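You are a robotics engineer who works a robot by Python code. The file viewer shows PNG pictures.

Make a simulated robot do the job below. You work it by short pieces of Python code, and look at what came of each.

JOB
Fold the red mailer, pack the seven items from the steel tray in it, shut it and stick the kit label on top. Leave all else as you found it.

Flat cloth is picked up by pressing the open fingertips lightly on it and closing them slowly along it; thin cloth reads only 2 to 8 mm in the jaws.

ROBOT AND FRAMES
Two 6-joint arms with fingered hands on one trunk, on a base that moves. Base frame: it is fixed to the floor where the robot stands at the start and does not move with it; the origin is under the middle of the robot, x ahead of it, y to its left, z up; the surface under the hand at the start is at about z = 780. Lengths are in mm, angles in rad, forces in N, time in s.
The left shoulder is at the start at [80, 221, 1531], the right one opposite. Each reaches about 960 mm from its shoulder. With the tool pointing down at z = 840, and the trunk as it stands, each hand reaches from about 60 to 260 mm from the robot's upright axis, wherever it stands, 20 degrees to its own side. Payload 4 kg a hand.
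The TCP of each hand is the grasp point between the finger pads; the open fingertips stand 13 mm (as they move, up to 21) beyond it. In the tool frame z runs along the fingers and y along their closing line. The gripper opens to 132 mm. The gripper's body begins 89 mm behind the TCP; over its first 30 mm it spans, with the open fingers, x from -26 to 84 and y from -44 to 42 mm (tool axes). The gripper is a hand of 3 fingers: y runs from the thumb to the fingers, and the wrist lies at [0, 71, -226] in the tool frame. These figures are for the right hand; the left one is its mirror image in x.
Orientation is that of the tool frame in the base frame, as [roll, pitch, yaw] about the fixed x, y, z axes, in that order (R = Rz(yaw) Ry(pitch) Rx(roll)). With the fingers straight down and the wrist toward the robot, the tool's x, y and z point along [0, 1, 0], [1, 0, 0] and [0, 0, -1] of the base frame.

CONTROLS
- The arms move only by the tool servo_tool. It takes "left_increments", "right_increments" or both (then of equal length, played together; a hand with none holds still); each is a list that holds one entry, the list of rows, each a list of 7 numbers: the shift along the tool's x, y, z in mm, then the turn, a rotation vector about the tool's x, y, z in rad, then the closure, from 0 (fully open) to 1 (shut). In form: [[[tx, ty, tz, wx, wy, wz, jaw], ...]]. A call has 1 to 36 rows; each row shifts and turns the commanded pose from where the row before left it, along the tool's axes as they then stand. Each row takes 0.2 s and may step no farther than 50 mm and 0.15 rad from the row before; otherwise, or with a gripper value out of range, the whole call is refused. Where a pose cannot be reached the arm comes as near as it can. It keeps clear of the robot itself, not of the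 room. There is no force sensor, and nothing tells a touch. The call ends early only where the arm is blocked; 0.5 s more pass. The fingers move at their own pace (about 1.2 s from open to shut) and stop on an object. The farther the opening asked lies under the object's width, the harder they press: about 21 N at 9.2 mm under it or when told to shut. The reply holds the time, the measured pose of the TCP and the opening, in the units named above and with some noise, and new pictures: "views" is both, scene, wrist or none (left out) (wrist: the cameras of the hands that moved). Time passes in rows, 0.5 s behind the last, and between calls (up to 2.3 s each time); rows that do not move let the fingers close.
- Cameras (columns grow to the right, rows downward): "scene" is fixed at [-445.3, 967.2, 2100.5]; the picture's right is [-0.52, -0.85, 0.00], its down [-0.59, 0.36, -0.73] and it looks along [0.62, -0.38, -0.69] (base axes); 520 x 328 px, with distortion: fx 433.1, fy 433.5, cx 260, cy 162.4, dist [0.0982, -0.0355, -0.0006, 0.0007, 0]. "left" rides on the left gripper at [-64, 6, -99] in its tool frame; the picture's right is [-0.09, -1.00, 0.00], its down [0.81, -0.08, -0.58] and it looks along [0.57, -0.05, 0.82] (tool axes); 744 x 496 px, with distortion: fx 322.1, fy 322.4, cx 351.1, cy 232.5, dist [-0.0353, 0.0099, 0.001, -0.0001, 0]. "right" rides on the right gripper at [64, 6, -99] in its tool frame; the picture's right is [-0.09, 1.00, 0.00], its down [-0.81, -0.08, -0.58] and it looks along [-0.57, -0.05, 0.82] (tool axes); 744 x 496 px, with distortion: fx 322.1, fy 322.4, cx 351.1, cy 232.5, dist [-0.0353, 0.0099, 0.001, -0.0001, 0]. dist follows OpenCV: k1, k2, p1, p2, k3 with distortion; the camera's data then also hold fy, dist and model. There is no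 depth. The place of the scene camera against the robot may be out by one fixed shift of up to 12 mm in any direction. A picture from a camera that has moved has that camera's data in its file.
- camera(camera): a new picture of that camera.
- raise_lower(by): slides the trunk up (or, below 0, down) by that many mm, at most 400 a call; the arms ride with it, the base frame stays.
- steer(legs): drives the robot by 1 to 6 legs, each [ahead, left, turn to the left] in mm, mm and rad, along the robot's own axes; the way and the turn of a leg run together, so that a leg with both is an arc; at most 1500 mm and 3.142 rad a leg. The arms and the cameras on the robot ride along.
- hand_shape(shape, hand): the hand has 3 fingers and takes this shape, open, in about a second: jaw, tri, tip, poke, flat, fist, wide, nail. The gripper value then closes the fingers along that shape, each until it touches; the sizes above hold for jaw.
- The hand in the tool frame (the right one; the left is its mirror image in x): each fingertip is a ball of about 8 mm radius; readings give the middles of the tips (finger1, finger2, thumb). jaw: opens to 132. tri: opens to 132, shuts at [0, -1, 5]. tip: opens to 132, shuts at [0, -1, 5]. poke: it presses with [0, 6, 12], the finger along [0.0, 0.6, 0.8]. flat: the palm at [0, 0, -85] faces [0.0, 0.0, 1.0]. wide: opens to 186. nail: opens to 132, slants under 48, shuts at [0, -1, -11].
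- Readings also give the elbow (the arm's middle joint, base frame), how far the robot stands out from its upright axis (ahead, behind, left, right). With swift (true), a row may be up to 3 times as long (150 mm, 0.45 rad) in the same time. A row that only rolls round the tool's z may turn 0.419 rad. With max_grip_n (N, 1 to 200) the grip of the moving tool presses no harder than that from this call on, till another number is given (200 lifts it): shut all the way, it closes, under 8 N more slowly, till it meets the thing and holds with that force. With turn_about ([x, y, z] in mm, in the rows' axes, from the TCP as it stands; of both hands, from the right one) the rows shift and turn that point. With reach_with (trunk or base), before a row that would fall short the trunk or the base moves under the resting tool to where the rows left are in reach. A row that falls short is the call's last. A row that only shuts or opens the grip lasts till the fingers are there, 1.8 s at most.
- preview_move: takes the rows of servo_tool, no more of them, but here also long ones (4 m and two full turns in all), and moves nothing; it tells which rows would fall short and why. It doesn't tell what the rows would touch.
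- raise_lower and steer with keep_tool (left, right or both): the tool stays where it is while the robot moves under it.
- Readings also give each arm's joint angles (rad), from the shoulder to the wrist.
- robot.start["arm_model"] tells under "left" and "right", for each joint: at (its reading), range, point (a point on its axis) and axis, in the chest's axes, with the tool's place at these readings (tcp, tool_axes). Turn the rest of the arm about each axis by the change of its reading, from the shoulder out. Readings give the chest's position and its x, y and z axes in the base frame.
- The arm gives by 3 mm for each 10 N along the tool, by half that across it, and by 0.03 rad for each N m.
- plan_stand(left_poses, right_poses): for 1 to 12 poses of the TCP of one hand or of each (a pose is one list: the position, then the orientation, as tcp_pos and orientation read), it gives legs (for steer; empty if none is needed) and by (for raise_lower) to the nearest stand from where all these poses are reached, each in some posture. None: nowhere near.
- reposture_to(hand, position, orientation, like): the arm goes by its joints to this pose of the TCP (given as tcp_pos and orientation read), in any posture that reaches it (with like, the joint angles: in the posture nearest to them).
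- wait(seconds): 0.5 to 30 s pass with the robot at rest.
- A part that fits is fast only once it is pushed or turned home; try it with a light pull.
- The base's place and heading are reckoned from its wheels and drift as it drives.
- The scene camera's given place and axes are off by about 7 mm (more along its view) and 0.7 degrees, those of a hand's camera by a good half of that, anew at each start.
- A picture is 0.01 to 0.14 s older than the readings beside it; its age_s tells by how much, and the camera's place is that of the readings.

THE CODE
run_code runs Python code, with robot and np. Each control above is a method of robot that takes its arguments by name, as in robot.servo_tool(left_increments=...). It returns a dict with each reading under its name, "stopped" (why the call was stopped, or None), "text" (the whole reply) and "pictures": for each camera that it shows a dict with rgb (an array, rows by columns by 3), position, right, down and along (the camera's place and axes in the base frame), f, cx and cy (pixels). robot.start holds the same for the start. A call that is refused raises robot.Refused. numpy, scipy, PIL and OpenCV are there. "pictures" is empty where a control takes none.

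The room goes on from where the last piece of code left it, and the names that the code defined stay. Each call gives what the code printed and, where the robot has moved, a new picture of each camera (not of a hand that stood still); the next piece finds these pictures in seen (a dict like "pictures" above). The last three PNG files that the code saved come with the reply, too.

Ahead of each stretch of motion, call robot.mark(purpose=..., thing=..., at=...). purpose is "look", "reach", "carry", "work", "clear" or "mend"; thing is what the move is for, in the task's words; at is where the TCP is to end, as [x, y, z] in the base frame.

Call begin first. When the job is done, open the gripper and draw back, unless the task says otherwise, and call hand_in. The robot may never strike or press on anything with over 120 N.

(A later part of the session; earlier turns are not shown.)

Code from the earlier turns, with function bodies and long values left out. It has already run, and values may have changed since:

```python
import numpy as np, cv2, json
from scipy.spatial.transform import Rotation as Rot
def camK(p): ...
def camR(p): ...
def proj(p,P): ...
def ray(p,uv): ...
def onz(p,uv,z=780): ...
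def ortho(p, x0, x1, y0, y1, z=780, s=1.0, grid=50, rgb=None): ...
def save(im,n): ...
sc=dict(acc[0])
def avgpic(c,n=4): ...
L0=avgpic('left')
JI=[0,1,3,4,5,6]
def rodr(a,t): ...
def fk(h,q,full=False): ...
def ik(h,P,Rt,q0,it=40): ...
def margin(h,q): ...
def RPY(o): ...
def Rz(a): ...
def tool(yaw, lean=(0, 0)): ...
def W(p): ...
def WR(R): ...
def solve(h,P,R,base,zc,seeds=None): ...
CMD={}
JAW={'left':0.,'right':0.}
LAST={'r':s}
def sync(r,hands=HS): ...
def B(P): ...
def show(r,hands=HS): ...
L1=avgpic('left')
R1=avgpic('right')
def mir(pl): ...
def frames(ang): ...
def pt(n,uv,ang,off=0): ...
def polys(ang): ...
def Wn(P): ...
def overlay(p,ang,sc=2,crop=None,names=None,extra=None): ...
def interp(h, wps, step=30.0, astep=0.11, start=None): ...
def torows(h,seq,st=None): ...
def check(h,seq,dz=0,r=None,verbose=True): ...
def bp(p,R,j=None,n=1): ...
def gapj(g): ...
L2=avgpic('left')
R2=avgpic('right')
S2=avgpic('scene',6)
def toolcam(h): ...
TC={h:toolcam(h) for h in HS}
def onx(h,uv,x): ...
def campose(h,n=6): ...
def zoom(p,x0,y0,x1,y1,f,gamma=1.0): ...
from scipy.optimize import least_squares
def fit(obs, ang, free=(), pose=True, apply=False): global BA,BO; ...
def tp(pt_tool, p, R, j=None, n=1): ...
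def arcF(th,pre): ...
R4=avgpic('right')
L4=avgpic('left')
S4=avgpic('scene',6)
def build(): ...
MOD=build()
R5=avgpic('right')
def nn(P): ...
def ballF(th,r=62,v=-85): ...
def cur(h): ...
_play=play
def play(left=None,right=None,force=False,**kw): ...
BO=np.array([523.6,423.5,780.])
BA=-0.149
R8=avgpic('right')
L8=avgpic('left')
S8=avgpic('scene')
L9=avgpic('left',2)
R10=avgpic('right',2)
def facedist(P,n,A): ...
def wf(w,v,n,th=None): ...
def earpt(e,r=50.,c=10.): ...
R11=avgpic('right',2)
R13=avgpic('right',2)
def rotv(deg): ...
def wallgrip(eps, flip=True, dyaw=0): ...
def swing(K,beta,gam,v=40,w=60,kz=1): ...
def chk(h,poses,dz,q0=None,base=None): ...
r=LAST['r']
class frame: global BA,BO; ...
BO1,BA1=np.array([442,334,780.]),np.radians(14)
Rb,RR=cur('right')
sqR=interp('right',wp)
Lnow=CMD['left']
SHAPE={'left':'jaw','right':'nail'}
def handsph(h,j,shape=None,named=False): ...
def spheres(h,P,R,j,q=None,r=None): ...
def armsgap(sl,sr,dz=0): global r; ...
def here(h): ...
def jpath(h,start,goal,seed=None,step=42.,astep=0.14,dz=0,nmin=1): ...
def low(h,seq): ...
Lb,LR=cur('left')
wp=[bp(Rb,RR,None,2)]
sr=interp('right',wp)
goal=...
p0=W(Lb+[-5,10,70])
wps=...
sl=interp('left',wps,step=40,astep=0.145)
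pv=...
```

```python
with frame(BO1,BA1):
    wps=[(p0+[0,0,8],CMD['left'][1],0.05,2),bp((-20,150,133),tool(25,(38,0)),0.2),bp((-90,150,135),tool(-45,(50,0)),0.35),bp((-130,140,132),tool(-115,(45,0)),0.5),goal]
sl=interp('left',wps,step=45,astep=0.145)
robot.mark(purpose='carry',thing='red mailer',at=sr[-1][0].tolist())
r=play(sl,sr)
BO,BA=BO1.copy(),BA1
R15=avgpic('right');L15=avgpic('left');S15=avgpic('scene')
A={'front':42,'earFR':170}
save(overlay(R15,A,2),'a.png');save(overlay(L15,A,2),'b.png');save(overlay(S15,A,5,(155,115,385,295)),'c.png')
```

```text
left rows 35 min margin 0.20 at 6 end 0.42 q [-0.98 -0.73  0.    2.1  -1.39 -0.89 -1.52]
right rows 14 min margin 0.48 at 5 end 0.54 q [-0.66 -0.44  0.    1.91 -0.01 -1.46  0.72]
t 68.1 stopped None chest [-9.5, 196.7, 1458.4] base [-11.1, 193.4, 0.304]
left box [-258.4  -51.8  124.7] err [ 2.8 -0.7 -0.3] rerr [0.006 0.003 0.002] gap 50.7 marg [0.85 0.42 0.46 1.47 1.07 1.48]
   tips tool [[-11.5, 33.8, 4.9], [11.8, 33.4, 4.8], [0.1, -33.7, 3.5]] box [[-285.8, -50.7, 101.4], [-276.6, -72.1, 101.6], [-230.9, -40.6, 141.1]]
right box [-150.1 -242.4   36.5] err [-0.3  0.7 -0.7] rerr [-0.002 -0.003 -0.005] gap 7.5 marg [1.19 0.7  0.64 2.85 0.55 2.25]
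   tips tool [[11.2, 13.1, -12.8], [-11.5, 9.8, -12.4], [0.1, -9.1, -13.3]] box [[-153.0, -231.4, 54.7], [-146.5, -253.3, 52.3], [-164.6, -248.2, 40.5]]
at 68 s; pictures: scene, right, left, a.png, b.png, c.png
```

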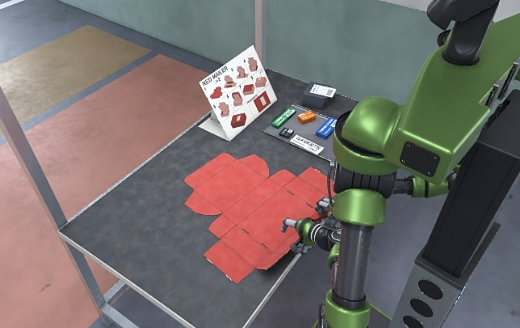

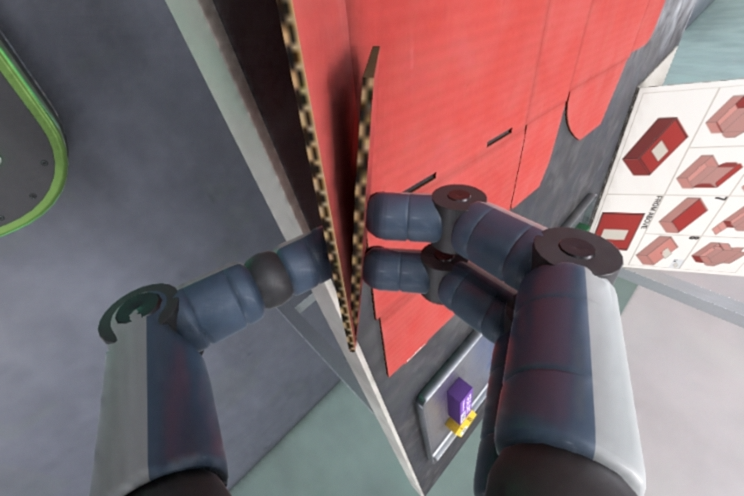

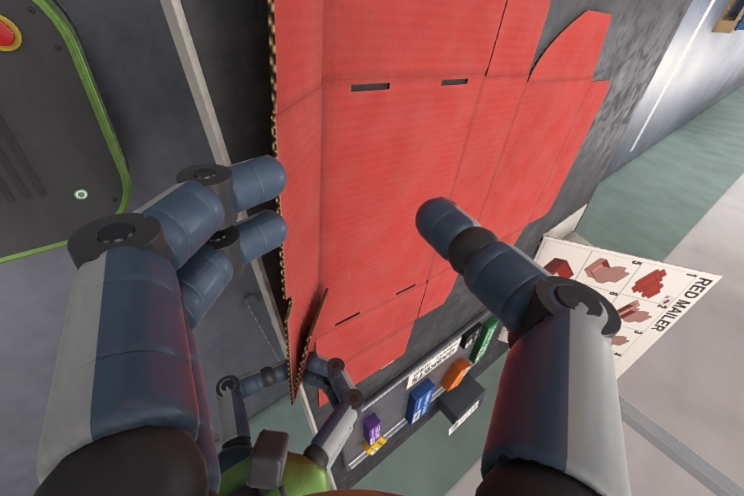

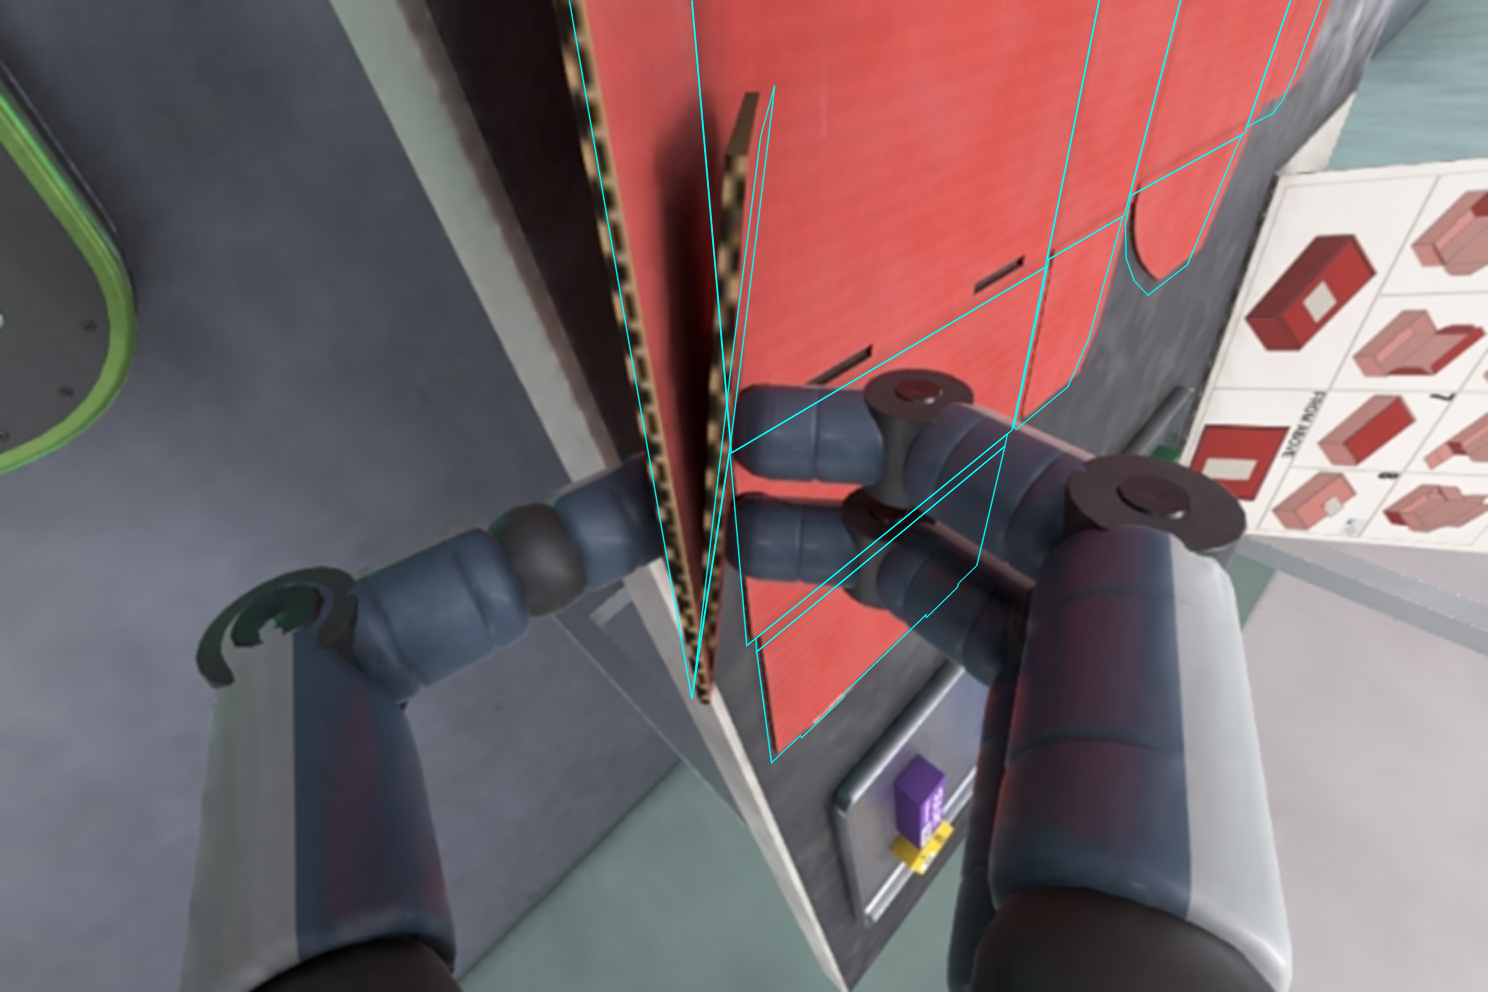

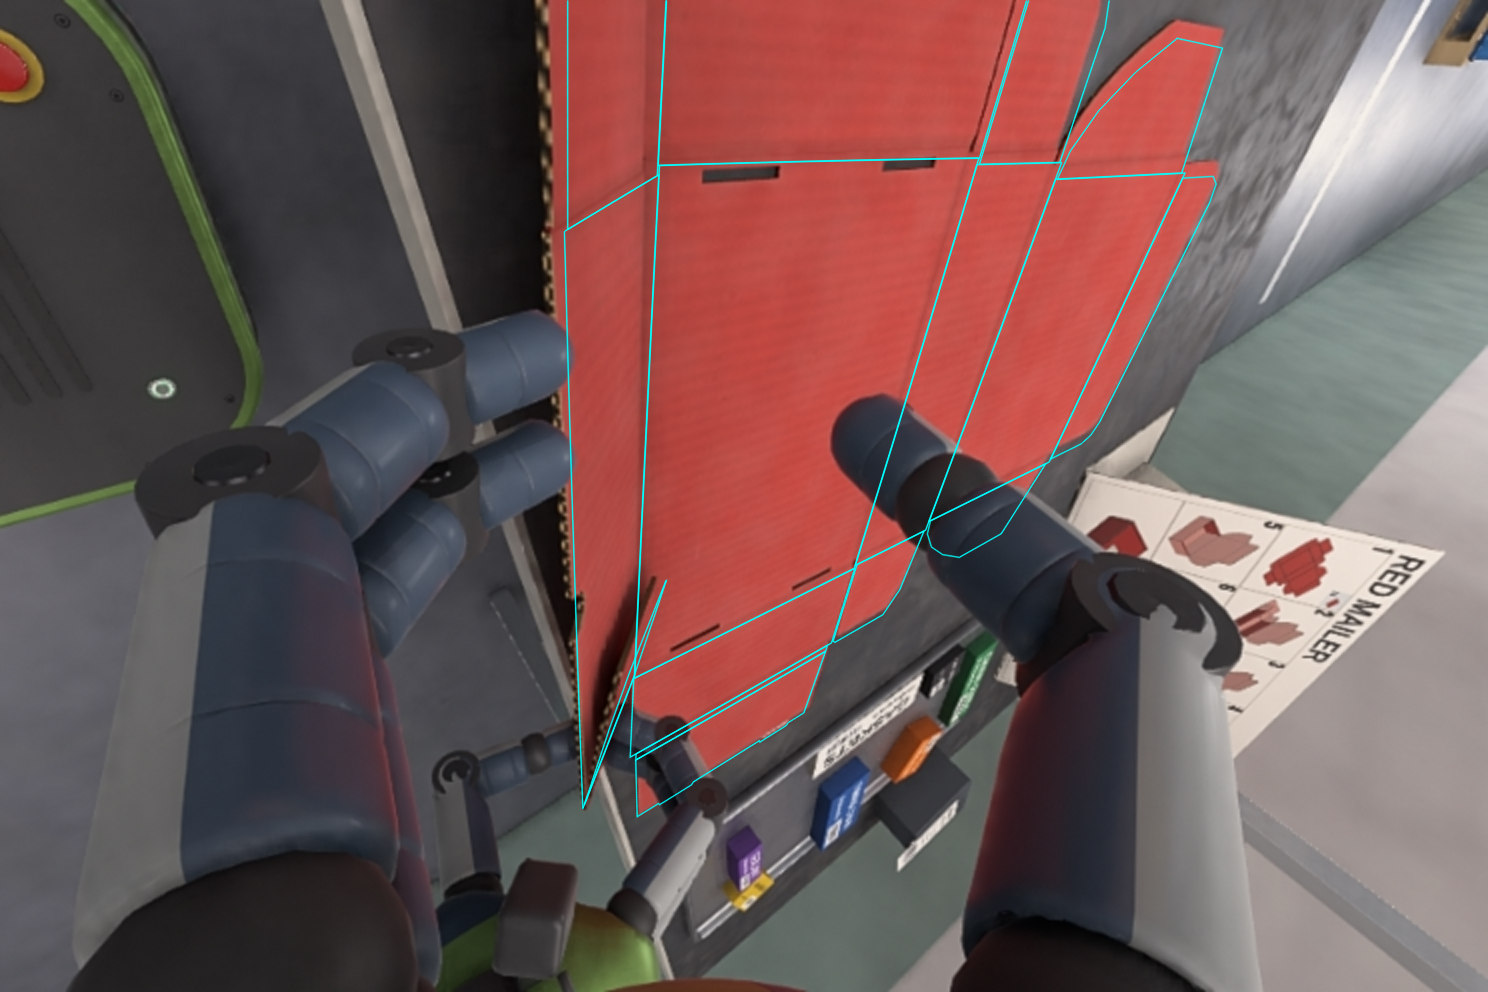

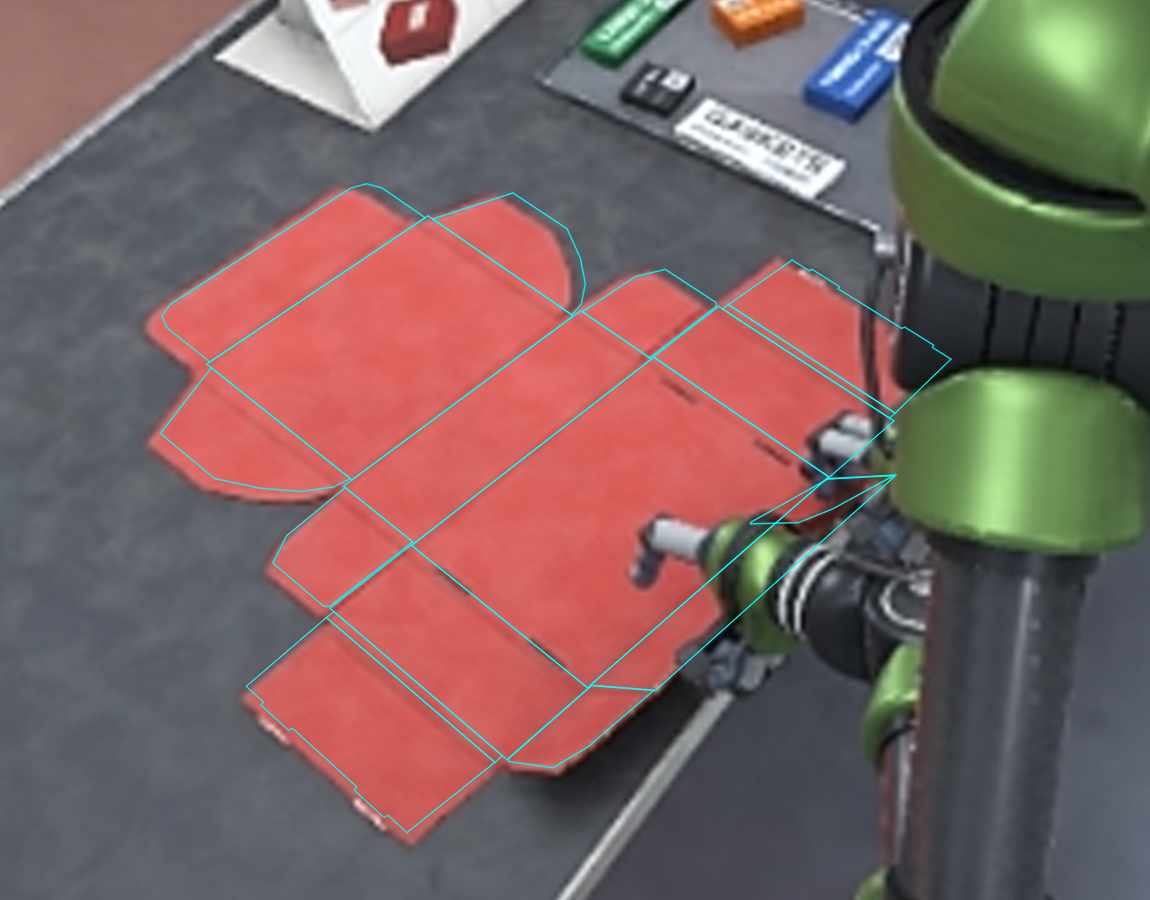

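```python
from scipy.ndimage import map_coordinates,gaussian_filter
def redness(p):
    if 'red' not in p:
        a=p['rgb'].astype(float);p['red']=gaussian_filter((a[...,0]-0.5*(a[...,1]+a[...,2]))/(a.sum(2)/3+25),0.6)
    return p['red']
SLOT=[[(su*32,sv*131),(su*68,sv*131),(su*68,sv*135.7),(su*32,sv*135.7)] for su in(1,-1) for sv in(1,-1)]
def freepts(ds=6.):
    from matplotlib.path import Path
    out=[]
    paths={n:Path(np.array(MOD[n][3])) for n in MOD}
    for n in MOD:
        pl=np.array(MOD[n][3],float);ar=np.sum(pl[:,0]*np.roll(pl[:,1],-1)-pl[:,1]*np.roll(pl[:,0],-1))
        for i in range(len(pl)):
            a,b=pl[i],pl[(i+1)%len(pl)];L=np.linalg.norm(b-a)
            if L<14: continue
            t=(b-a)/L;nr=np.array([t[1],-t[0]])*np.sign(ar)
            for x in np.arange(4,L-3,ds):
                p=a+t*x
                if not any(paths[m].contains_point(p+nr*5) for m in MOD) and not(n=='front' and abs(p[1])<18): out.append((n,p,t,nr))
    for sl_ in SLOT:
        pl=np.array(sl_,float);c=pl.mean(0)
        for i in range(4):
            a,b=pl[i],pl[(i+1)%4];L=np.linalg.norm(b-a);t=(b-a)/L;nr=np.array([t[1],-t[0]]);nr*=np.sign(nr@(c-a))
            for x in([L/2]*2 if L<10 else np.arange(4,L-3,5)): out.append(('base',a+t*x,t,nr))
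    return out
try: import matplotlib
except Exception as e: print(e)
def inpoly(pl,p): return cv2.pointPolygonTest(np.array(pl,np.float32),(float(p[0]),float(p[1])),False)>=0
class Path:
    def __init__(s_,pl): s_.pl=pl
    def contains_point(s_,p): return inpoly(s_.pl,p)
import sys,types
if 'matplotlib' not in sys.modules:
    m=types.ModuleType('matplotlib');mp=types.ModuleType('matplotlib.path');mp.Path=Path;sys.modules['matplotlib']=m;sys.modules['matplotlib.path']=mp
FP=freepts();print(len(FP))
CAL={'left':np.zeros(6),'right':np.zeros(6),'scene':np.zeros(6)}
def cal(p,x):
    q=dict(p);R=camR(p);q['position']=np.array(p['position'])+R.T@x[:3];R2=Rot.from_rotvec(x[3:]/1000).as_matrix()@R
    q['right'],q['down'],q['along']=R2;return q
def pts3(ang,names=None,top=0.95):
    T=frames(ang);P=[];Tn=[];Nn=[];ids=[]
    for k,(n,p,t,nr) in enumerate(FP):
        if names and n not in names: continue
        R,o=T[n];P.append(R@np.r_[p,top]+o);Tn.append(R@np.r_[t,0]);Nn.append(R@np.r_[nr,0]);ids.append(k)
    return np.array(P),np.array(Tn),np.array(Nn),np.array(ids)
def match(p,Pw,Tw,Nw,rad=7):
    red=redness(p);u=proj(p,Pw);t=proj(p,Pw+Tw*.5)-u;nn_=proj(p,Pw+Nw*.5)-u
    t/=np.linalg.norm(t,axis=1,keepdims=True)+1e-9;n=np.c_[t[:,1],-t[:,0]];n*=np.sign((n*nn_).sum(1))[:,None]
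    H,Wd=red.shape;ok=(u[:,0]>4)&(u[:,1]>4)&(u[:,0]<Wd-5)&(u[:,1]<H-5)
    ss=np.arange(-rad,rad+.01,.25);S=u[:,None,:]+ss[None,:,None]*n[:,None,:]
    v=map_coordinates(red,[S[...,1],S[...,0]],order=1,mode='nearest');g=v[:,:-8]-v[:,8:];k=(g*(1-0.25*np.abs(ss[4:-4])/rad)).argmax(1)
    ok&=(g[np.arange(len(k)),k]>0.22)&(k>0)&(k<g.shape[1]-1)&(v[np.arange(len(k)),k]>0.42)
    return ok,u+ss[4:-4][k][:,None]*n,n
flat=[n for n in MOD if n not in('front','earFR','earFL')]
states=[([491.5,396,0.031],[('left',L0),('scene',sc)],None),
        ([491.5,394.2,0.036],[('left',L1),('right',R1),('left',L2),('right',R2),('scene',S2)],None),
        ([494.8,393.8,0.069],[('left',L4),('right',R4),('right',R5),('scene',S4)],None),
        ([523.6,423.5,-0.149],[('left',L8),('right',R8),('right',R10),('right',R13),('right',R11),('left',L9),('scene',S8)],flat),
        ([442,335,0.255],[('left',L15),('scene',S15)],flat)]
cams=['left','right','scene'];npic=sum(len(s_[1]) for s_ in states)
x=np.r_[np.zeros(18),np.array([[a[0][0],a[0][1],a[0][2]*300] for a in states]).ravel(),np.zeros(6*npic)]
PT=[pts3({},a[2]) for a in states];ns=len(states)
def world(x,i):
    o=x[18+3*i:21+3*i];R=Rz(o[2]/300);return np.r_[o[:2],780]+PT[i][0]@R.T,PT[i][1]@R.T,PT[i][2]@R.T
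for it,rad in enumerate((10,8,5,3.5,3)):
    M=[];k=0
    for i,a in enumerate(states):
        for c,p in a[1]:
            redness(p);ci=cams.index(c);q=cal(p,x[6*ci:6*ci+6]+x[18+3*ns+6*k:24+3*ns+6*k]);ok,m,n=match(q,*world(x,i),rad=rad if c!='scene' else max(2.5,rad/2));M.append((i,ci,k,p,ok,m[ok],n[ok]));k+=1
    def res(x):
        out=[x[:18]/np.array([2.5]*3+[4]*3+[2.5]*3+[4]*3+[7]*3+[8]*3)]
        Ws=[world(x,i)[0] for i in range(ns)]
        for i,ci,k,p,ok,m,n in M:
            d=x[18+3*ns+6*k:24+3*ns+6*k];q=cal(p,x[6*ci:6*ci+6]+d);out.append(((proj(q,Ws[i][ok])-m)*n).sum(1)*(0.35 if ci<2 else 0.8));out.append(d/np.array([1]*3+[2.]*3 if ci<2 else [1.5]*3+[.5]*3))
        return np.concatenate(out)
    so=least_squares(res,x,loss='soft_l1',max_nfev=12);x=so.x
    print(it,[int(m[4].sum()) for m in M],np.median(np.abs(so.fun)).round(2))
print(x[:18].reshape(3,6).round(1));print((x[18:18+3*ns].reshape(-1,3)/[1,1,300]).round(4))
```

```text
No module named 'matplotlib'
436
0 [226, 356, 91, 85, 69, 83, 310, 48, 135, 123, 294, 45, 95, 77, 102, 85, 3, 225, 200, 247] 0.19
1 [225, 359, 92, 89, 73, 88, 308, 49, 141, 134, 298, 58, 97, 79, 106, 85, 21, 229, 206, 256] 0.16
2 [225, 356, 91, 89, 77, 88, 308, 49, 139, 135, 296, 59, 94, 75, 106, 85, 23, 227, 206, 255] 0.09
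3 [224, 358, 87, 81, 73, 88, 309, 49, 138, 130, 297, 57, 90, 77, 102, 85, 23, 227, 206, 257] 0.09
4 [221, 357, 87, 76, 75, 86, 309, 47, 135, 129, 297, 49, 89, 75, 101, 81, 21, 228, 200, 257] 0.07
[[ 0.1  0.4 -2.9 -4.8 -2.7  0. ]
 [ 1.2  0.4 -2.4  1.3  6.6  7.5]
 [-8.6 -3.6  9.   3.7 -7.6  2.5]]
[[488.622 394.167   0.035]
 [489.501 392.229   0.037]
 [495.469 392.899   0.064]
 [521.301 423.632  -0.153]
 [435.232 338.587   0.269]]
at 68 s; pictures: none, as the robot has not moved
```

```python
for i,c in enumerate(cams): CAL[c]=x[6*i:6*i+6].copy()
TCraw=dict(TC)
def pic(c,n=3):
    p=avgpic(c,n);q=cal(p,CAL[c]);q['cam']=c;return q
def fitauto(pics,ang,free=(),pose=True,names=None,rads=(10,6,4,3),apply=False,verbose=True):
    global BO,BA
    x=np.r_[[BO[0],BO[1],BA*200] if pose else [],[ang.get(n,0) for n in free]]
    def wd(x):
        o,a,y=(np.r_[x[:2],BO[2]],x[2]/200,x[3:]) if pose else (BO,BA,x)
        A=dict(ang);A.update(dict(zip(free,y)));P,T,N,_=pts3(A,names);R=Rz(a);return o+P@R.T,T@R.T,N@R.T,o,a,A
    x00=x.copy()
    for rad in rads:
        w=wd(x);M=[]
        for p in pics:
            ok,m,n=match(p,*w[:3],rad=rad if p['f']<400 else max(2.5,rad/2));M.append((p,ok,m[ok],n[ok]))
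        def res(x):
            P=wd(x)[0];return np.concatenate([((proj(p,P[ok])-m)*n).sum(1)*(1 if p['f']<400 else 1.5) for p,ok,m,n in M]+[(x-x00)*0.02])
        so=least_squares(res,x,loss='soft_l1',max_nfev=15);x=so.x
    w=wd(x)
    if verbose: print('fit BO',w[3].round(1),'BA %.4f'%w[4],{n:round(float(w[5][n]),1) for n in free},'n',[int(m[1].sum()) for m in M],'med',np.median(np.abs(so.fun)).round(2))
    if apply: BO,BA=w[3],w[4]
    return w[5]
R15=pic('right');L15=pic('left');S15=pic('scene',6)
for h,p in(('right',R15),('left',L15)):
    P,R,_=campose(h,1);print(h,proj(p,[P+R@np.array(t) for t in LAST['r'][h+'_fingertips']]).round(0))
fitauto([L15],{},names=flat);fitauto([R15],{},names=flat);fitauto([S15],{},names=flat)
A=fitauto([L15,R15,S15],{'front':41,'earFR':171},free=('front',),apply=True)
save(overlay(R15,A,2),'a.png');save(overlay(L15,A,2),'b.png');save(overlay(S15,A,5,(155,115,385,295)),'c.png')
```

```text
right [[381. 211.]
 [374. 265.]
 [317. 245.]]
left [[260. 183.]
 [264. 235.]
 [433. 226.]]
fit BO [437.5 339.  780. ] BA 0.2709 {} n [196] med 0.3
fit BO [436.  335.4 780. ] BA 0.2707 {} n [126] med 0.42
fit BO [436.4 338.4 780. ] BA 0.2686 {} n [257] med 0.02
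fit BO [436.2 338.  780. ] BA 0.2693 {'front': 44.8} n [226, 118, 287] med 0.35
at 68 s; pictures: a.png, b.png, c.png
```

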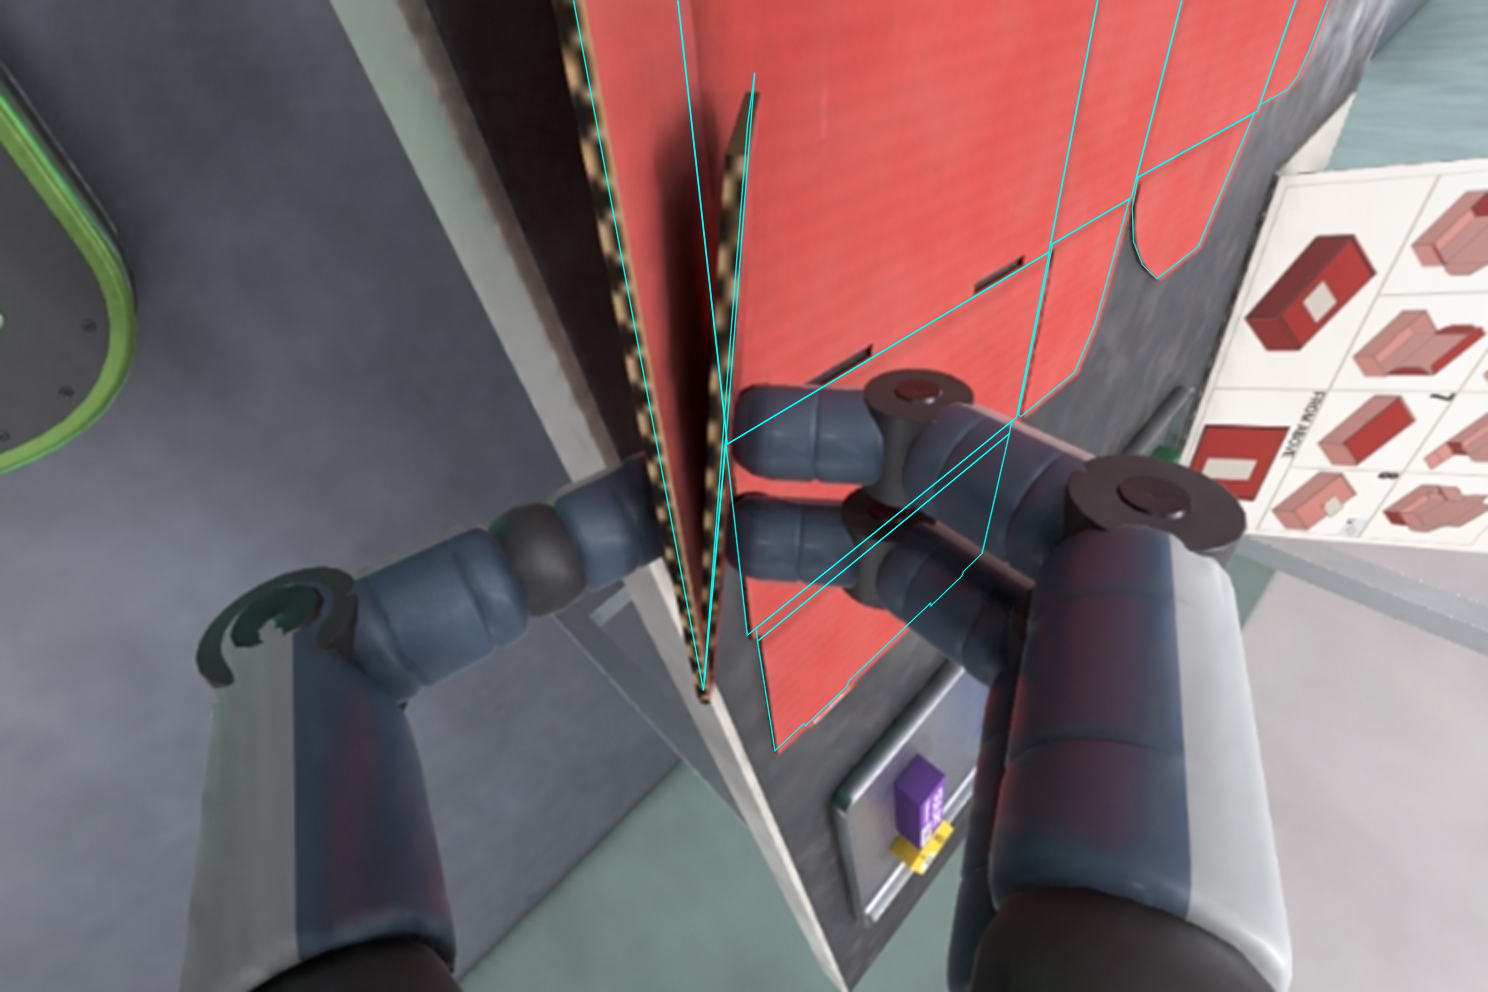

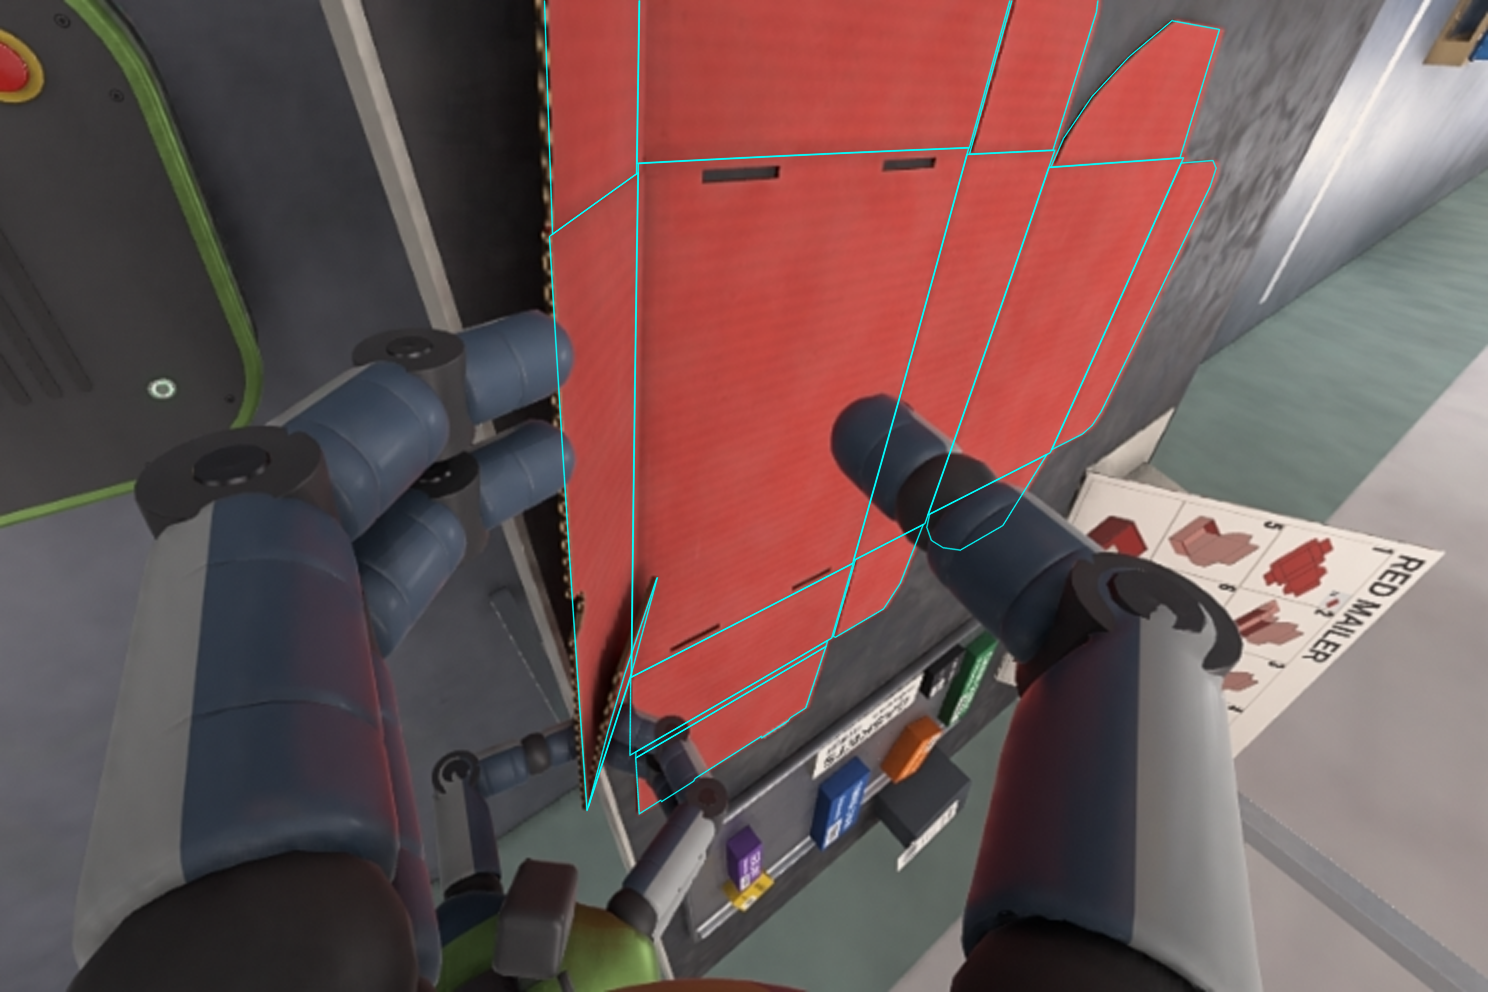

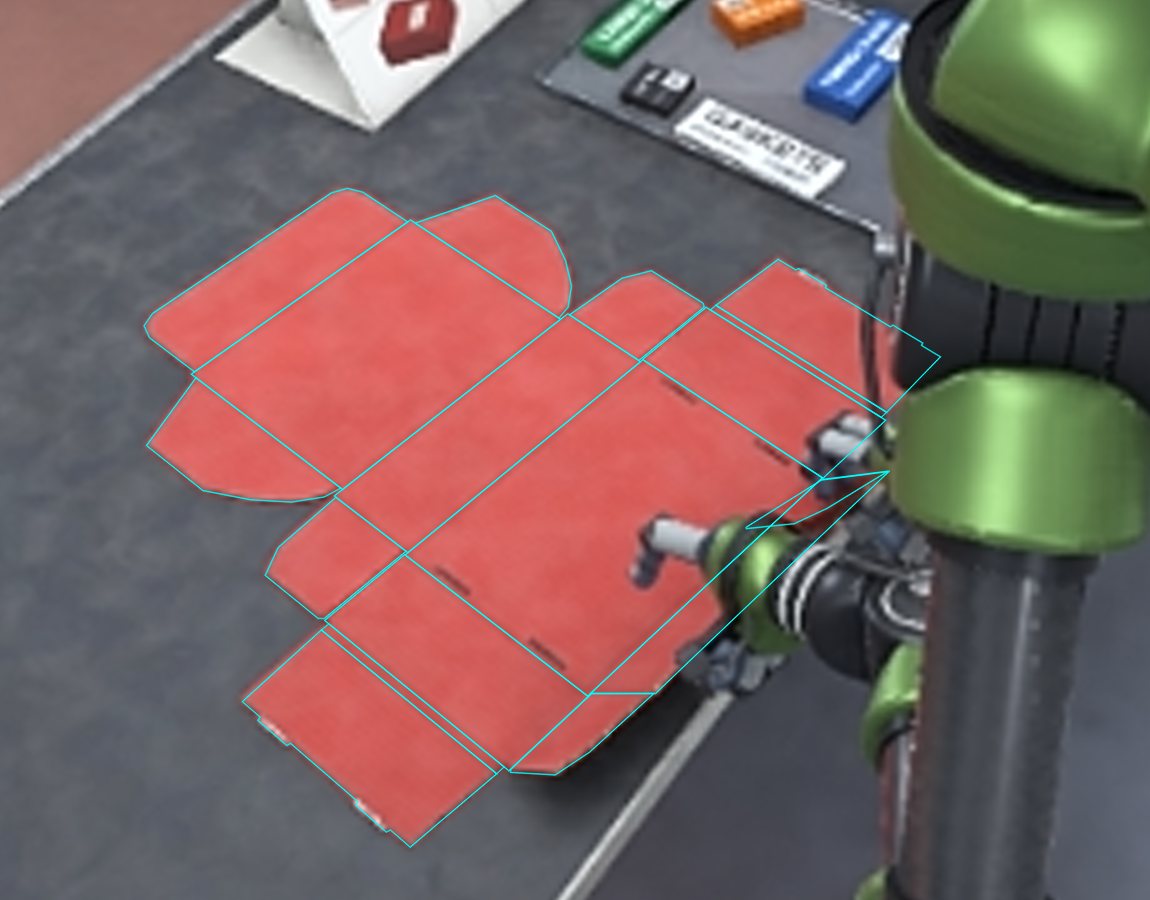

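```python
TW=44.
robot.mark(purpose='clear',thing='red mailer front right ear',at=W((230,-290,190)).tolist())
Rb,RR=cur('right')
Rp=tool(-90,(0,52))
sr=[];
JAW['right']=0.
sr=interp('right',[bp(Rb+[-4,-40,4],RR,0,2),bp(Rb+[-12,-85,14],RR,0,2),bp((-150,-260,95),tool(-15,(38,10)),0.2),bp((0,-310,170),tool(-55,(22,35)),0.7),bp((225,-290,190),Rp,0.97)],step=42,astep=0.14)
sl=here('left')*5+interp('left',[bp(wf(118,-28,0)+[0,0,60],wallgrip(52),gapj(46),10)])
SHAPE['right']='jaw'
print(check('right',sr).round(2),check('left',sl).round(2));print(low('right',sr).round(0));print(armsgap(sl,sr).round(0))
```

```text
right rows 22 min margin -0.46 at 13 end -0.23 q [ 0.46  0.77  0.    0.53  1.47 -2.01  1.28]
left rows 15 min margin 0.38 at 14 end 0.38 q [-1.49 -0.39  0.    1.95 -1.36 -1.46 -1.59]
[ 0.55  0.56  0.56  0.52  0.46  0.41  0.24  0.09 -0.05 -0.19 -0.31 -0.39 -0.44 -0.46 -0.45 -0.38 -0.3  -0.22 -0.14 -0.02 -0.11 -0.23] [0.41 0.41 0.41 0.41 0.41 0.44 0.47 0.49 0.5  0.51 0.49 0.45 0.42 0.4  0.38]
[-22. -20. -15. -10.   8.  26.  45.  60.  76.  91. 106. 119. 124. 130. 138. 140. 143. 147. 152. 157. 163. 169.]
[131. 151. 173. 195. 224. 236. 192. 167. 149. 137. 131. 130. 133. 138. 145. 170. 190. 214. 247. 317. 287. 287.]
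at 68 s; pictures: none, as the robot has not moved
```

```python
def sdpoly(pl,p):
    pl=np.asarray(pl,float);a=pl;b=np.roll(pl,-1,0);e=b-a
    w=p[:,None,:]-a[None];t=np.clip((w*e).sum(2)/(e*e).sum(1),0,1);d=np.linalg.norm(w-t[...,None]*e,axis=2).min(1)
    cr=e[None,:,0]*w[...,1]-e[None,:,1]*w[...,0]
    c1=(a[None,:,1]<=p[:,None,1]);c2=(b[None,:,1]>p[:,None,1])
    wn=(c1&c2&(cr>0)).sum(1)-((~c1)&(~c2)&(cr<0)).sum(1)
    return np.where(wn!=0,-d,d)
def pdist(S,T,n,side=0):
    # S spheres in box frame; side=-1: should be on the outer side
    R,t=T[n];l=(S[:,:3]-t)@R;d=sdpoly(MOD[n][3],l[:,:2]);do=np.maximum(d,0);z=l[:,2]
    D=np.hypot(do,z)
    if side: D=np.where((d<0)&(z*side<0),-np.minimum(np.abs(z),-d),D)
    return D-S[:,3]-1
def sphB(h,P,R,j,shape=None):
    S=handsph(h,j,shape);return np.c_[P+S[:,:3]@R.T,S[:,3]]
def toB(p): return B(p[0]),Rz(-BA)@p[1],p[2]
def qfun(h,dz=0,base=None):
    r=LAST['r'];C=np.array(r['chest axes']).T;c=np.array(r['chest position'])+[0,0,dz]
    if base is not None: C=Rz(base[2]);c=np.array([base[0],base[1],c[2]])
    Mx=Rz(-BA)@C;o=B(c)
    def f(q6):
        q=np.zeros(7);q[JI]=q6;P,R=fk(h,q);return Mx@P+o,Mx@R,q
    def inv(P,R,q0): return ik(h,Mx.T@(P-o),Mx.T@R,q0,it=100)
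    return f,inv
fR,invR=qfun('right',-60)
names=handsph('right',0.97,'jaw',True)[1]
def solvepush(cs,seed,ths=(45,60,75,90,105,120,135,150,160,168),verbose=False):
    ci=names.index(cs);qs=[];prev=None;tot=0;rep=[]
    for th in ths[::-1]:
        A={'back':th,'lid':min(0,138-th),'flapR':0};T=frames(A);T2=frames(dict(A,flapR=20))
        rt=np.interp(th,[45,75,105,135],[140,115,90,66])
        def res(x):
            P,R,q=fR(x);S=sphB('right',P,R,0.97,'jaw');c=S[ci];Rb_,tb_=T['back'];l=(c[:3]-tb_)@Rb_
            m=margin('right',q);m[2]=min(m[2],q[3]-0.35)
            o=[[(l[2]+c[3]+1)*2,(l[0]-93-rt)*0.06,max(0,-l[1]-112)*1.0,max(0,l[1]+70)*.3]]
            o+=[np.minimum(0,pdist(S,T,n,-1)-mg) for n,mg in(('back',-.5),('lid',-.5),('earBR',6),('tuck',3))]+[np.minimum(0,pdist(S,T2,'flapR',-1))*0.5,np.minimum(0,S[:,2]-S[:,3]-np.where(S[:,1]<-380,55,8)),np.minimum(0,m-0.15)*100]
            o.append((x-prev)*8 if prev is not None else (x-x0)*0.5)
            return np.concatenate(o)
        if prev is None: x0=invR(np.array([30,-100,30.]),seed,[0,0.3,0,1,0,-1,2*np.sign(seed[0,0]+1e-3)])[0][JI]
        so=least_squares(res,prev if prev is not None else x0,max_nfev=60);prev=so.x;P,R,q=fR(prev);tot+=so.cost
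        S=sphB('right',P,R,0.97,'jaw');l=(S[ci,:3]-T['back'][1])@T['back'][0]
        rep.append((th,P.round(0),'z',R[:,2].round(2),'y',R[:,1].round(2),'r %.0f'%(l[0]-93),'cost %.0f'%so.cost,'m %.2f'%margin('right',q).min(),'flap %.0f'%pdist(S,T,'flapR',-1).min()));qs.append((th,P,R,q))
    if verbose:
        for x in rep[::-1]: print(*x)
    return tot,qs[::-1]
RES={}
for cs in('f100','f200','th00','f120','f220'):
    for yw in(-135,-90,135,90):
        tot,qs=solvepush(cs,tool(yw,(-10,25)));RES[cs,yw]=(tot,qs);print(cs,yw,round(tot))
k=min(RES,key=lambda k:RES[k][0]);print(k);solvepush(k[0],tool(k[1],(-10,25)),verbose=True);
```

```text
f100 -135 675
f100 -90 695
f100 135 184
f100 90 204
f200 -135 1200
f200 -90 136
f200 135 491
f200 90 510
th00 -135 371
th00 -90 345
th00 135 383
th00 90 1534
f120 -135 110
f120 -90 69
f120 135 63
f120 90 68
f220 -135 27
f220 -90 176
f220 135 80
f220 90 73
('f220', -135)
45 [242. -86.  60.] z [ 0.21  0.94 -0.28] y [-0.98  0.21 -0.01] r 131 cost 12 m 0.46 flap -20
60 [210. -72.  94.] z [ 0.01  0.9  -0.44] y [-0.89 -0.19 -0.41] r 129 cost 6 m 0.64 flap -26
75 [175. -68. 109.] z [ 0.05  0.86 -0.51] y [-0.69 -0.34 -0.64] r 119 cost 4 m 0.82 flap -24
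90 [145. -69. 108.] z [ 0.17  0.82 -0.55] y [-0.54 -0.39 -0.75] r 105 cost 2 m 0.82 flap -22
105 [122. -70.  99.] z [ 0.28  0.77 -0.57] y [-0.45 -0.42 -0.79] r 93 cost 2 m 0.86 flap -17
120 [111. -74.  77.] z [ 0.41  0.67 -0.62] y [-0.43 -0.46 -0.78] r 75 cost 1 m 1.00 flap -25
135 [102. -73.  61.] z [ 0.47  0.61 -0.63] y [-0.44 -0.46 -0.77] r 66 cost 0 m 1.10 flap -13
150 [ 89. -71.  48.] z [ 0.45  0.62 -0.64] y [-0.46 -0.46 -0.76] r 66 cost 0 m 1.08 flap -8
160 [ 82. -72.  38.] z [ 0.44  0.61 -0.66] y [-0.47 -0.46 -0.75] r 66 cost 0 m 1.07 flap -5
168 [ 76. -73.  29.] z [ 0.43  0.61 -0.67] y [-0.49 -0.47 -0.74] r 67 cost 0 m 1.06 flap -3
at 68 s; pictures: none, as the robot has not moved
```

```python
qs=RES[('f220',-135)][1];print([ (t,q.round(2)) for t,P,R,q in qs[::3]])
Rp=tool(-160,(8,55))
sr=interp('right',[bp(Rb+[-4,-40,4],RR,0,2),bp(Rb+[-12,-85,14],RR,0,2),bp((-150,-260,85),tool(-15,(40,5)),0.2),bp((-20,-330,150),tool(-70,(36,5)),0.6),bp((120,-320,175),tool(-120,(25,28)),0.9),bp((225,-285,175),Rp,0.97)],step=45,astep=0.145)
print(check('right',sr).round(2));print(low('right',sr).round(0));print(armsgap(sl,sr).round(0))
T=frames({'front':44,'earFR':80})
print([round(float(pdist(sphB('right',*toB(p)),T,'earFR').min())) for p in sr])
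```

```text
[(45, array([ 0.13,  0.56,  0.  ,  0.5 ,  1.83, -0.74,  2.42])), (90, array([ 0.14,  0.23,  0.  ,  1.2 ,  1.69, -1.19,  1.79])), (135, array([ 0.06, -0.06,  0.  ,  1.46,  1.72, -0.91,  1.4 ])), (168, array([ 0.06, -0.09,  0.  ,  1.43,  1.71, -0.9 ,  1.4 ]))]
right rows 28 min margin 0.09 at 11 end 0.65 q [ 0.47  0.63  0.    0.68  1.47 -1.22  2.19]
[0.55 0.56 0.56 0.52 0.46 0.38 0.29 0.22 0.16 0.12 0.09 0.09 0.1  0.11 0.13 0.17 0.21 0.26 0.32 0.39 0.46 0.5  0.55 0.6  0.65 0.69 0.74 0.65]
[-22. -20. -15. -10.  11.  32.  46.  59.  73.  87. 100. 114. 127. 128. 128. 130. 132. 135. 140. 144. 150. 152. 151. 150. 150. 150. 150. 151.]
[131. 151. 173. 195. 234. 224. 195. 171. 150. 133. 120. 108.  99.  94.  89. 100. 112. 123. 134. 145. 155. 166. 175. 186. 198. 212. 229. 249.]
[1, -4, -6, 16, 61, 104, 100, 101, 102, 106, 113, 126, 143, 152, 163, 175, 187, 200, 214, 222, 230, 235, 240, 247, 256, 265, 274, 284]
at 68 s; pictures: none, as the robot has not moved
```

```python
r=robot.hand_shape(shape='jaw',hand='right');LAST['r']=r;JAW['right']=0.
sr=interp('right',[bp(Rb+[-4,-45,4],RR,0,2),bp(Rb+[-12,-95,16],RR,0,2),bp((-150,-265,85),tool(-15,(40,5)),0.2),bp((-20,-330,150),tool(-70,(36,5)),0.6),bp((120,-320,175),tool(-120,(25,28)),0.9),bp((225,-285,175),Rp,0.97)],step=45,astep=0.145)
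robot.mark(purpose='reach',thing='red mailer front wall and lid',at=sl[-1][0].tolist())
r=play(sl,sr)
r=robot.raise_lower(by=-60);sync(r);show(r)
R16=pic('right');L16=pic('left');S16=pic('scene')
A=fitauto([L16,R16,S16],{'front':44,'earFR':80},free=('front','earFR'),apply=True)
save(overlay(R16,A,2),'a.png');save(overlay(L16,A,2),'b.png');save(overlay(S16,A,5,(155,115,385,295)),'c.png')
```

```text
left rows 15 min margin 0.37 at 14 end 0.37 q [-1.49 -0.39  0.    1.95 -1.36 -1.46 -1.59]
right rows 28 min margin 0.09 at 11 end 0.65 q [ 0.47  0.63  0.    0.68  1.47 -1.22  2.19]
t 71.1 stopped None chest [-9.3, 196.4, 1458.4] base [-11.1, 193.4, 0.304]
left box [-154.1  102.4  127.3] err [ 23.8 130.4 -15.7] rerr [-0.008  0.05  -0.014] gap 50.7 marg [0.75 0.45 0.47 1.49 0.96 1.49]
   tips tool [[-11.5, 33.8, 4.9], [11.8, 33.4, 4.8], [0.1, -33.7, 3.5]] box [[-178.7, 114.4, 103.9], [-178.8, 91.1, 104.1], [-124.5, 101.8, 143.8]]
right box [-147.4 -234.    72. ] err [-372.4   51.  -103. ] rerr [-0.936 -1.817  2.205] gap 110.1 marg [1.68 0.51 0.44 2.72 0.51 2.95]
   tips tool [[11.6, 60.3, 6.4], [-12.3, 60.9, 6.6], [0.0, -62.4, 6.3]] box [[-96.4, -233.1, 106.8], [-98.5, -256.7, 103.5], [-190.5, -222.6, 27.9]]
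!!! ["right hand out of reach, approached as far as the arm can: row 6 (row 6: the arm would meet the robot's body; short by 32.0 mm and 0.122 rad)"]
Traceback (most recent call last):
  File "code52", line 5, in <module>
    r=play(sl,sr)
  File "code31", line 10, in play
    if bad: print('!!!',bad);sync(r);raise RuntimeError('fell short')
                                     ^^^^^^^^^^^^^^^^^^^^^^^^^^^^^^^^
RuntimeError: fell short
at 71 s; pictures: scene, right, left
```

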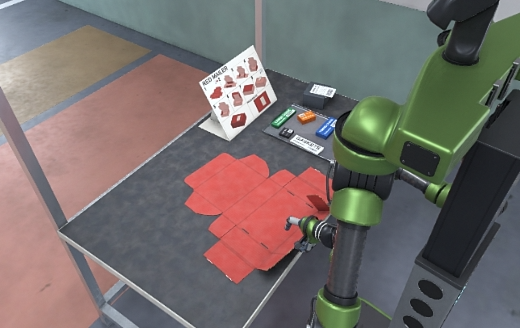

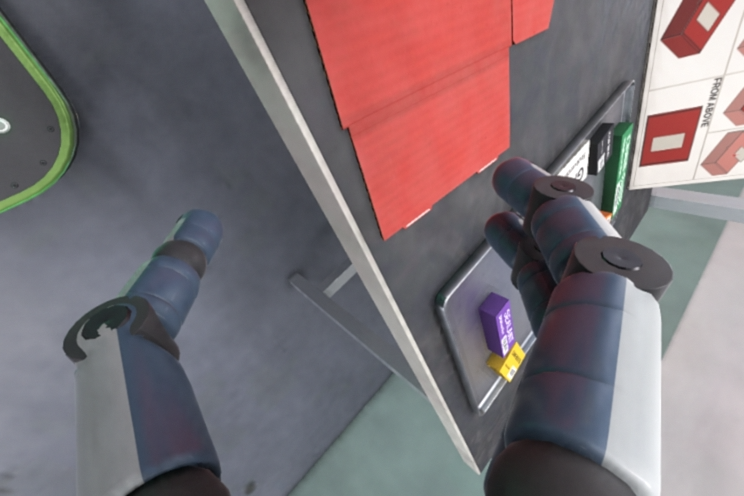

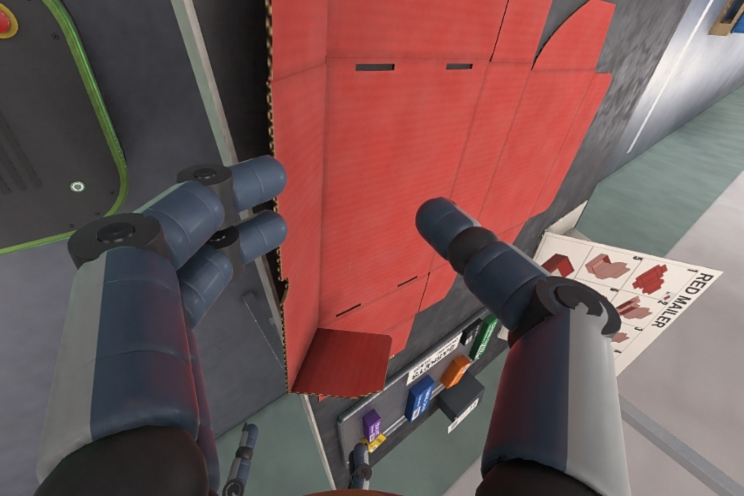

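```python
def preview(left=None,right=None):
    sq={h:list(x) for h,x in(('left',left),('right',right)) if x};n=max(len(x) for x in sq.values())
    for h in sq:
        sq[h]+=[sq[h][-1]]*(n-len(sq[h]))
        if n>36: sq[h]=[sq[h][i] for i in np.linspace(0,n-1,37)[1:].round().astype(int)]
    t=robot.preview_move(**{h+'_increments':[torows(h,sq[h])] for h in sq})['text']
    return t.startswith('every row is in reach'),t
def play(left=None,right=None,force=False,**kw):
    for h,sq in(('left',left),('right',right)):
        if sq:
            m=check(h,sq)
            if m.min()<0.03 and not force: raise RuntimeError('reach: '+h+str(m.round(2)))
    ok,t=preview(left,right)
    if not ok: raise RuntimeError('preview: '+t)
    r=_play(left,right,**kw)
    bad=[l for l in r['text'].split('\n') if any(w in l for w in('out of reach','short','blocked','clear of'))]
    if bad: print('!!!',bad);sync(r);raise RuntimeError('fell short')
    return r
L16=pic('left');S16=pic('scene')
A=fitauto([L16,S16],{'front':44,'earFR':80},free=('front',),names=[n for n in MOD if n!='earFR'],apply=True)
save(zoom(L16,270,300,420,420,7),'a.png')
A=fit([(L16,'earFR',(-156.5,-225),(383,392)),(L16,'earFR',(-98.5,-225),(391,338)),(L16,'earFR',(-169,-200.5),(357,396))],A,free=('earFR',),pose=False)
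JAW['right']=1-110/132
sr=interp('right',[bp((-70,-270,120),tool(-25,(36,0)),0.3),bp((30,-310,150),tool(-70,(34,5)),0.6),bp((135,-315,175),tool(-120,(24,28)),0.9),bp((225,-285,175),Rp,0.97)],step=45,astep=0.145)
sl=interp('left',[bp(wf(118,-28,0)+[0,0,60],wallgrip(52),gapj(46),8)])
print(check('right',sr).round(2),low('right',sr).round(0),armsgap(sl,sr).round(0));print(preview(sl,sr))
```

```text
fit BO [437.  338.2 780. ] BA 0.2703 {'front': 40.6} n [196, 285] med 0.24
BO [437.  338.2 780. ] BA 0.2703 {'earFR': np.float64(103.8)} res [ 0.3 -2.8  1.4  0.3 -2.6  2.1]
right rows 24 min margin 0.11 at 5 end 0.64 q [ 0.47  0.63  0.    0.67  1.47 -1.22  2.19]
[0.38 0.27 0.17 0.13 0.11 0.11 0.11 0.14 0.17 0.18 0.2  0.23 0.26 0.31 0.36 0.42 0.48 0.52 0.57 0.61 0.65 0.7  0.74 0.64] [ 35.  54.  73.  82.  91. 100. 109. 118. 127. 128. 128. 130. 132. 136. 140. 145. 150. 152. 151. 150. 150. 150. 150. 151.] [221. 200. 170. 146. 125. 108.  93.  81.  87.  96. 106. 116. 126. 136. 146. 155. 162. 171. 180. 191. 203. 216. 231. 250.]
(False, "right hand would fall short: row 1, 2, 3, 4, 5, 6, 7 (row 1: the arm would meet the robot's body; short by 27.0 mm and 0.07 rad; another posture of the arm reaches the last pose; with reach_with the robot looks for a place from which the rows are in reach)\nleft fingertips at the last pose, as now bent (base frame): [[248.0, 270.0, 897.0], [254.0, 247.0, 897.0], [301.0, 272.0, 940.0]]\nright fingertips at the last pose, as now bent (base frame): [[686.0, 100.0, 920.0], [673.0, 111.0, 937.0], [783.0, 151.0, 978.0]]")
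at 71 s; pictures: scene, a.png
```

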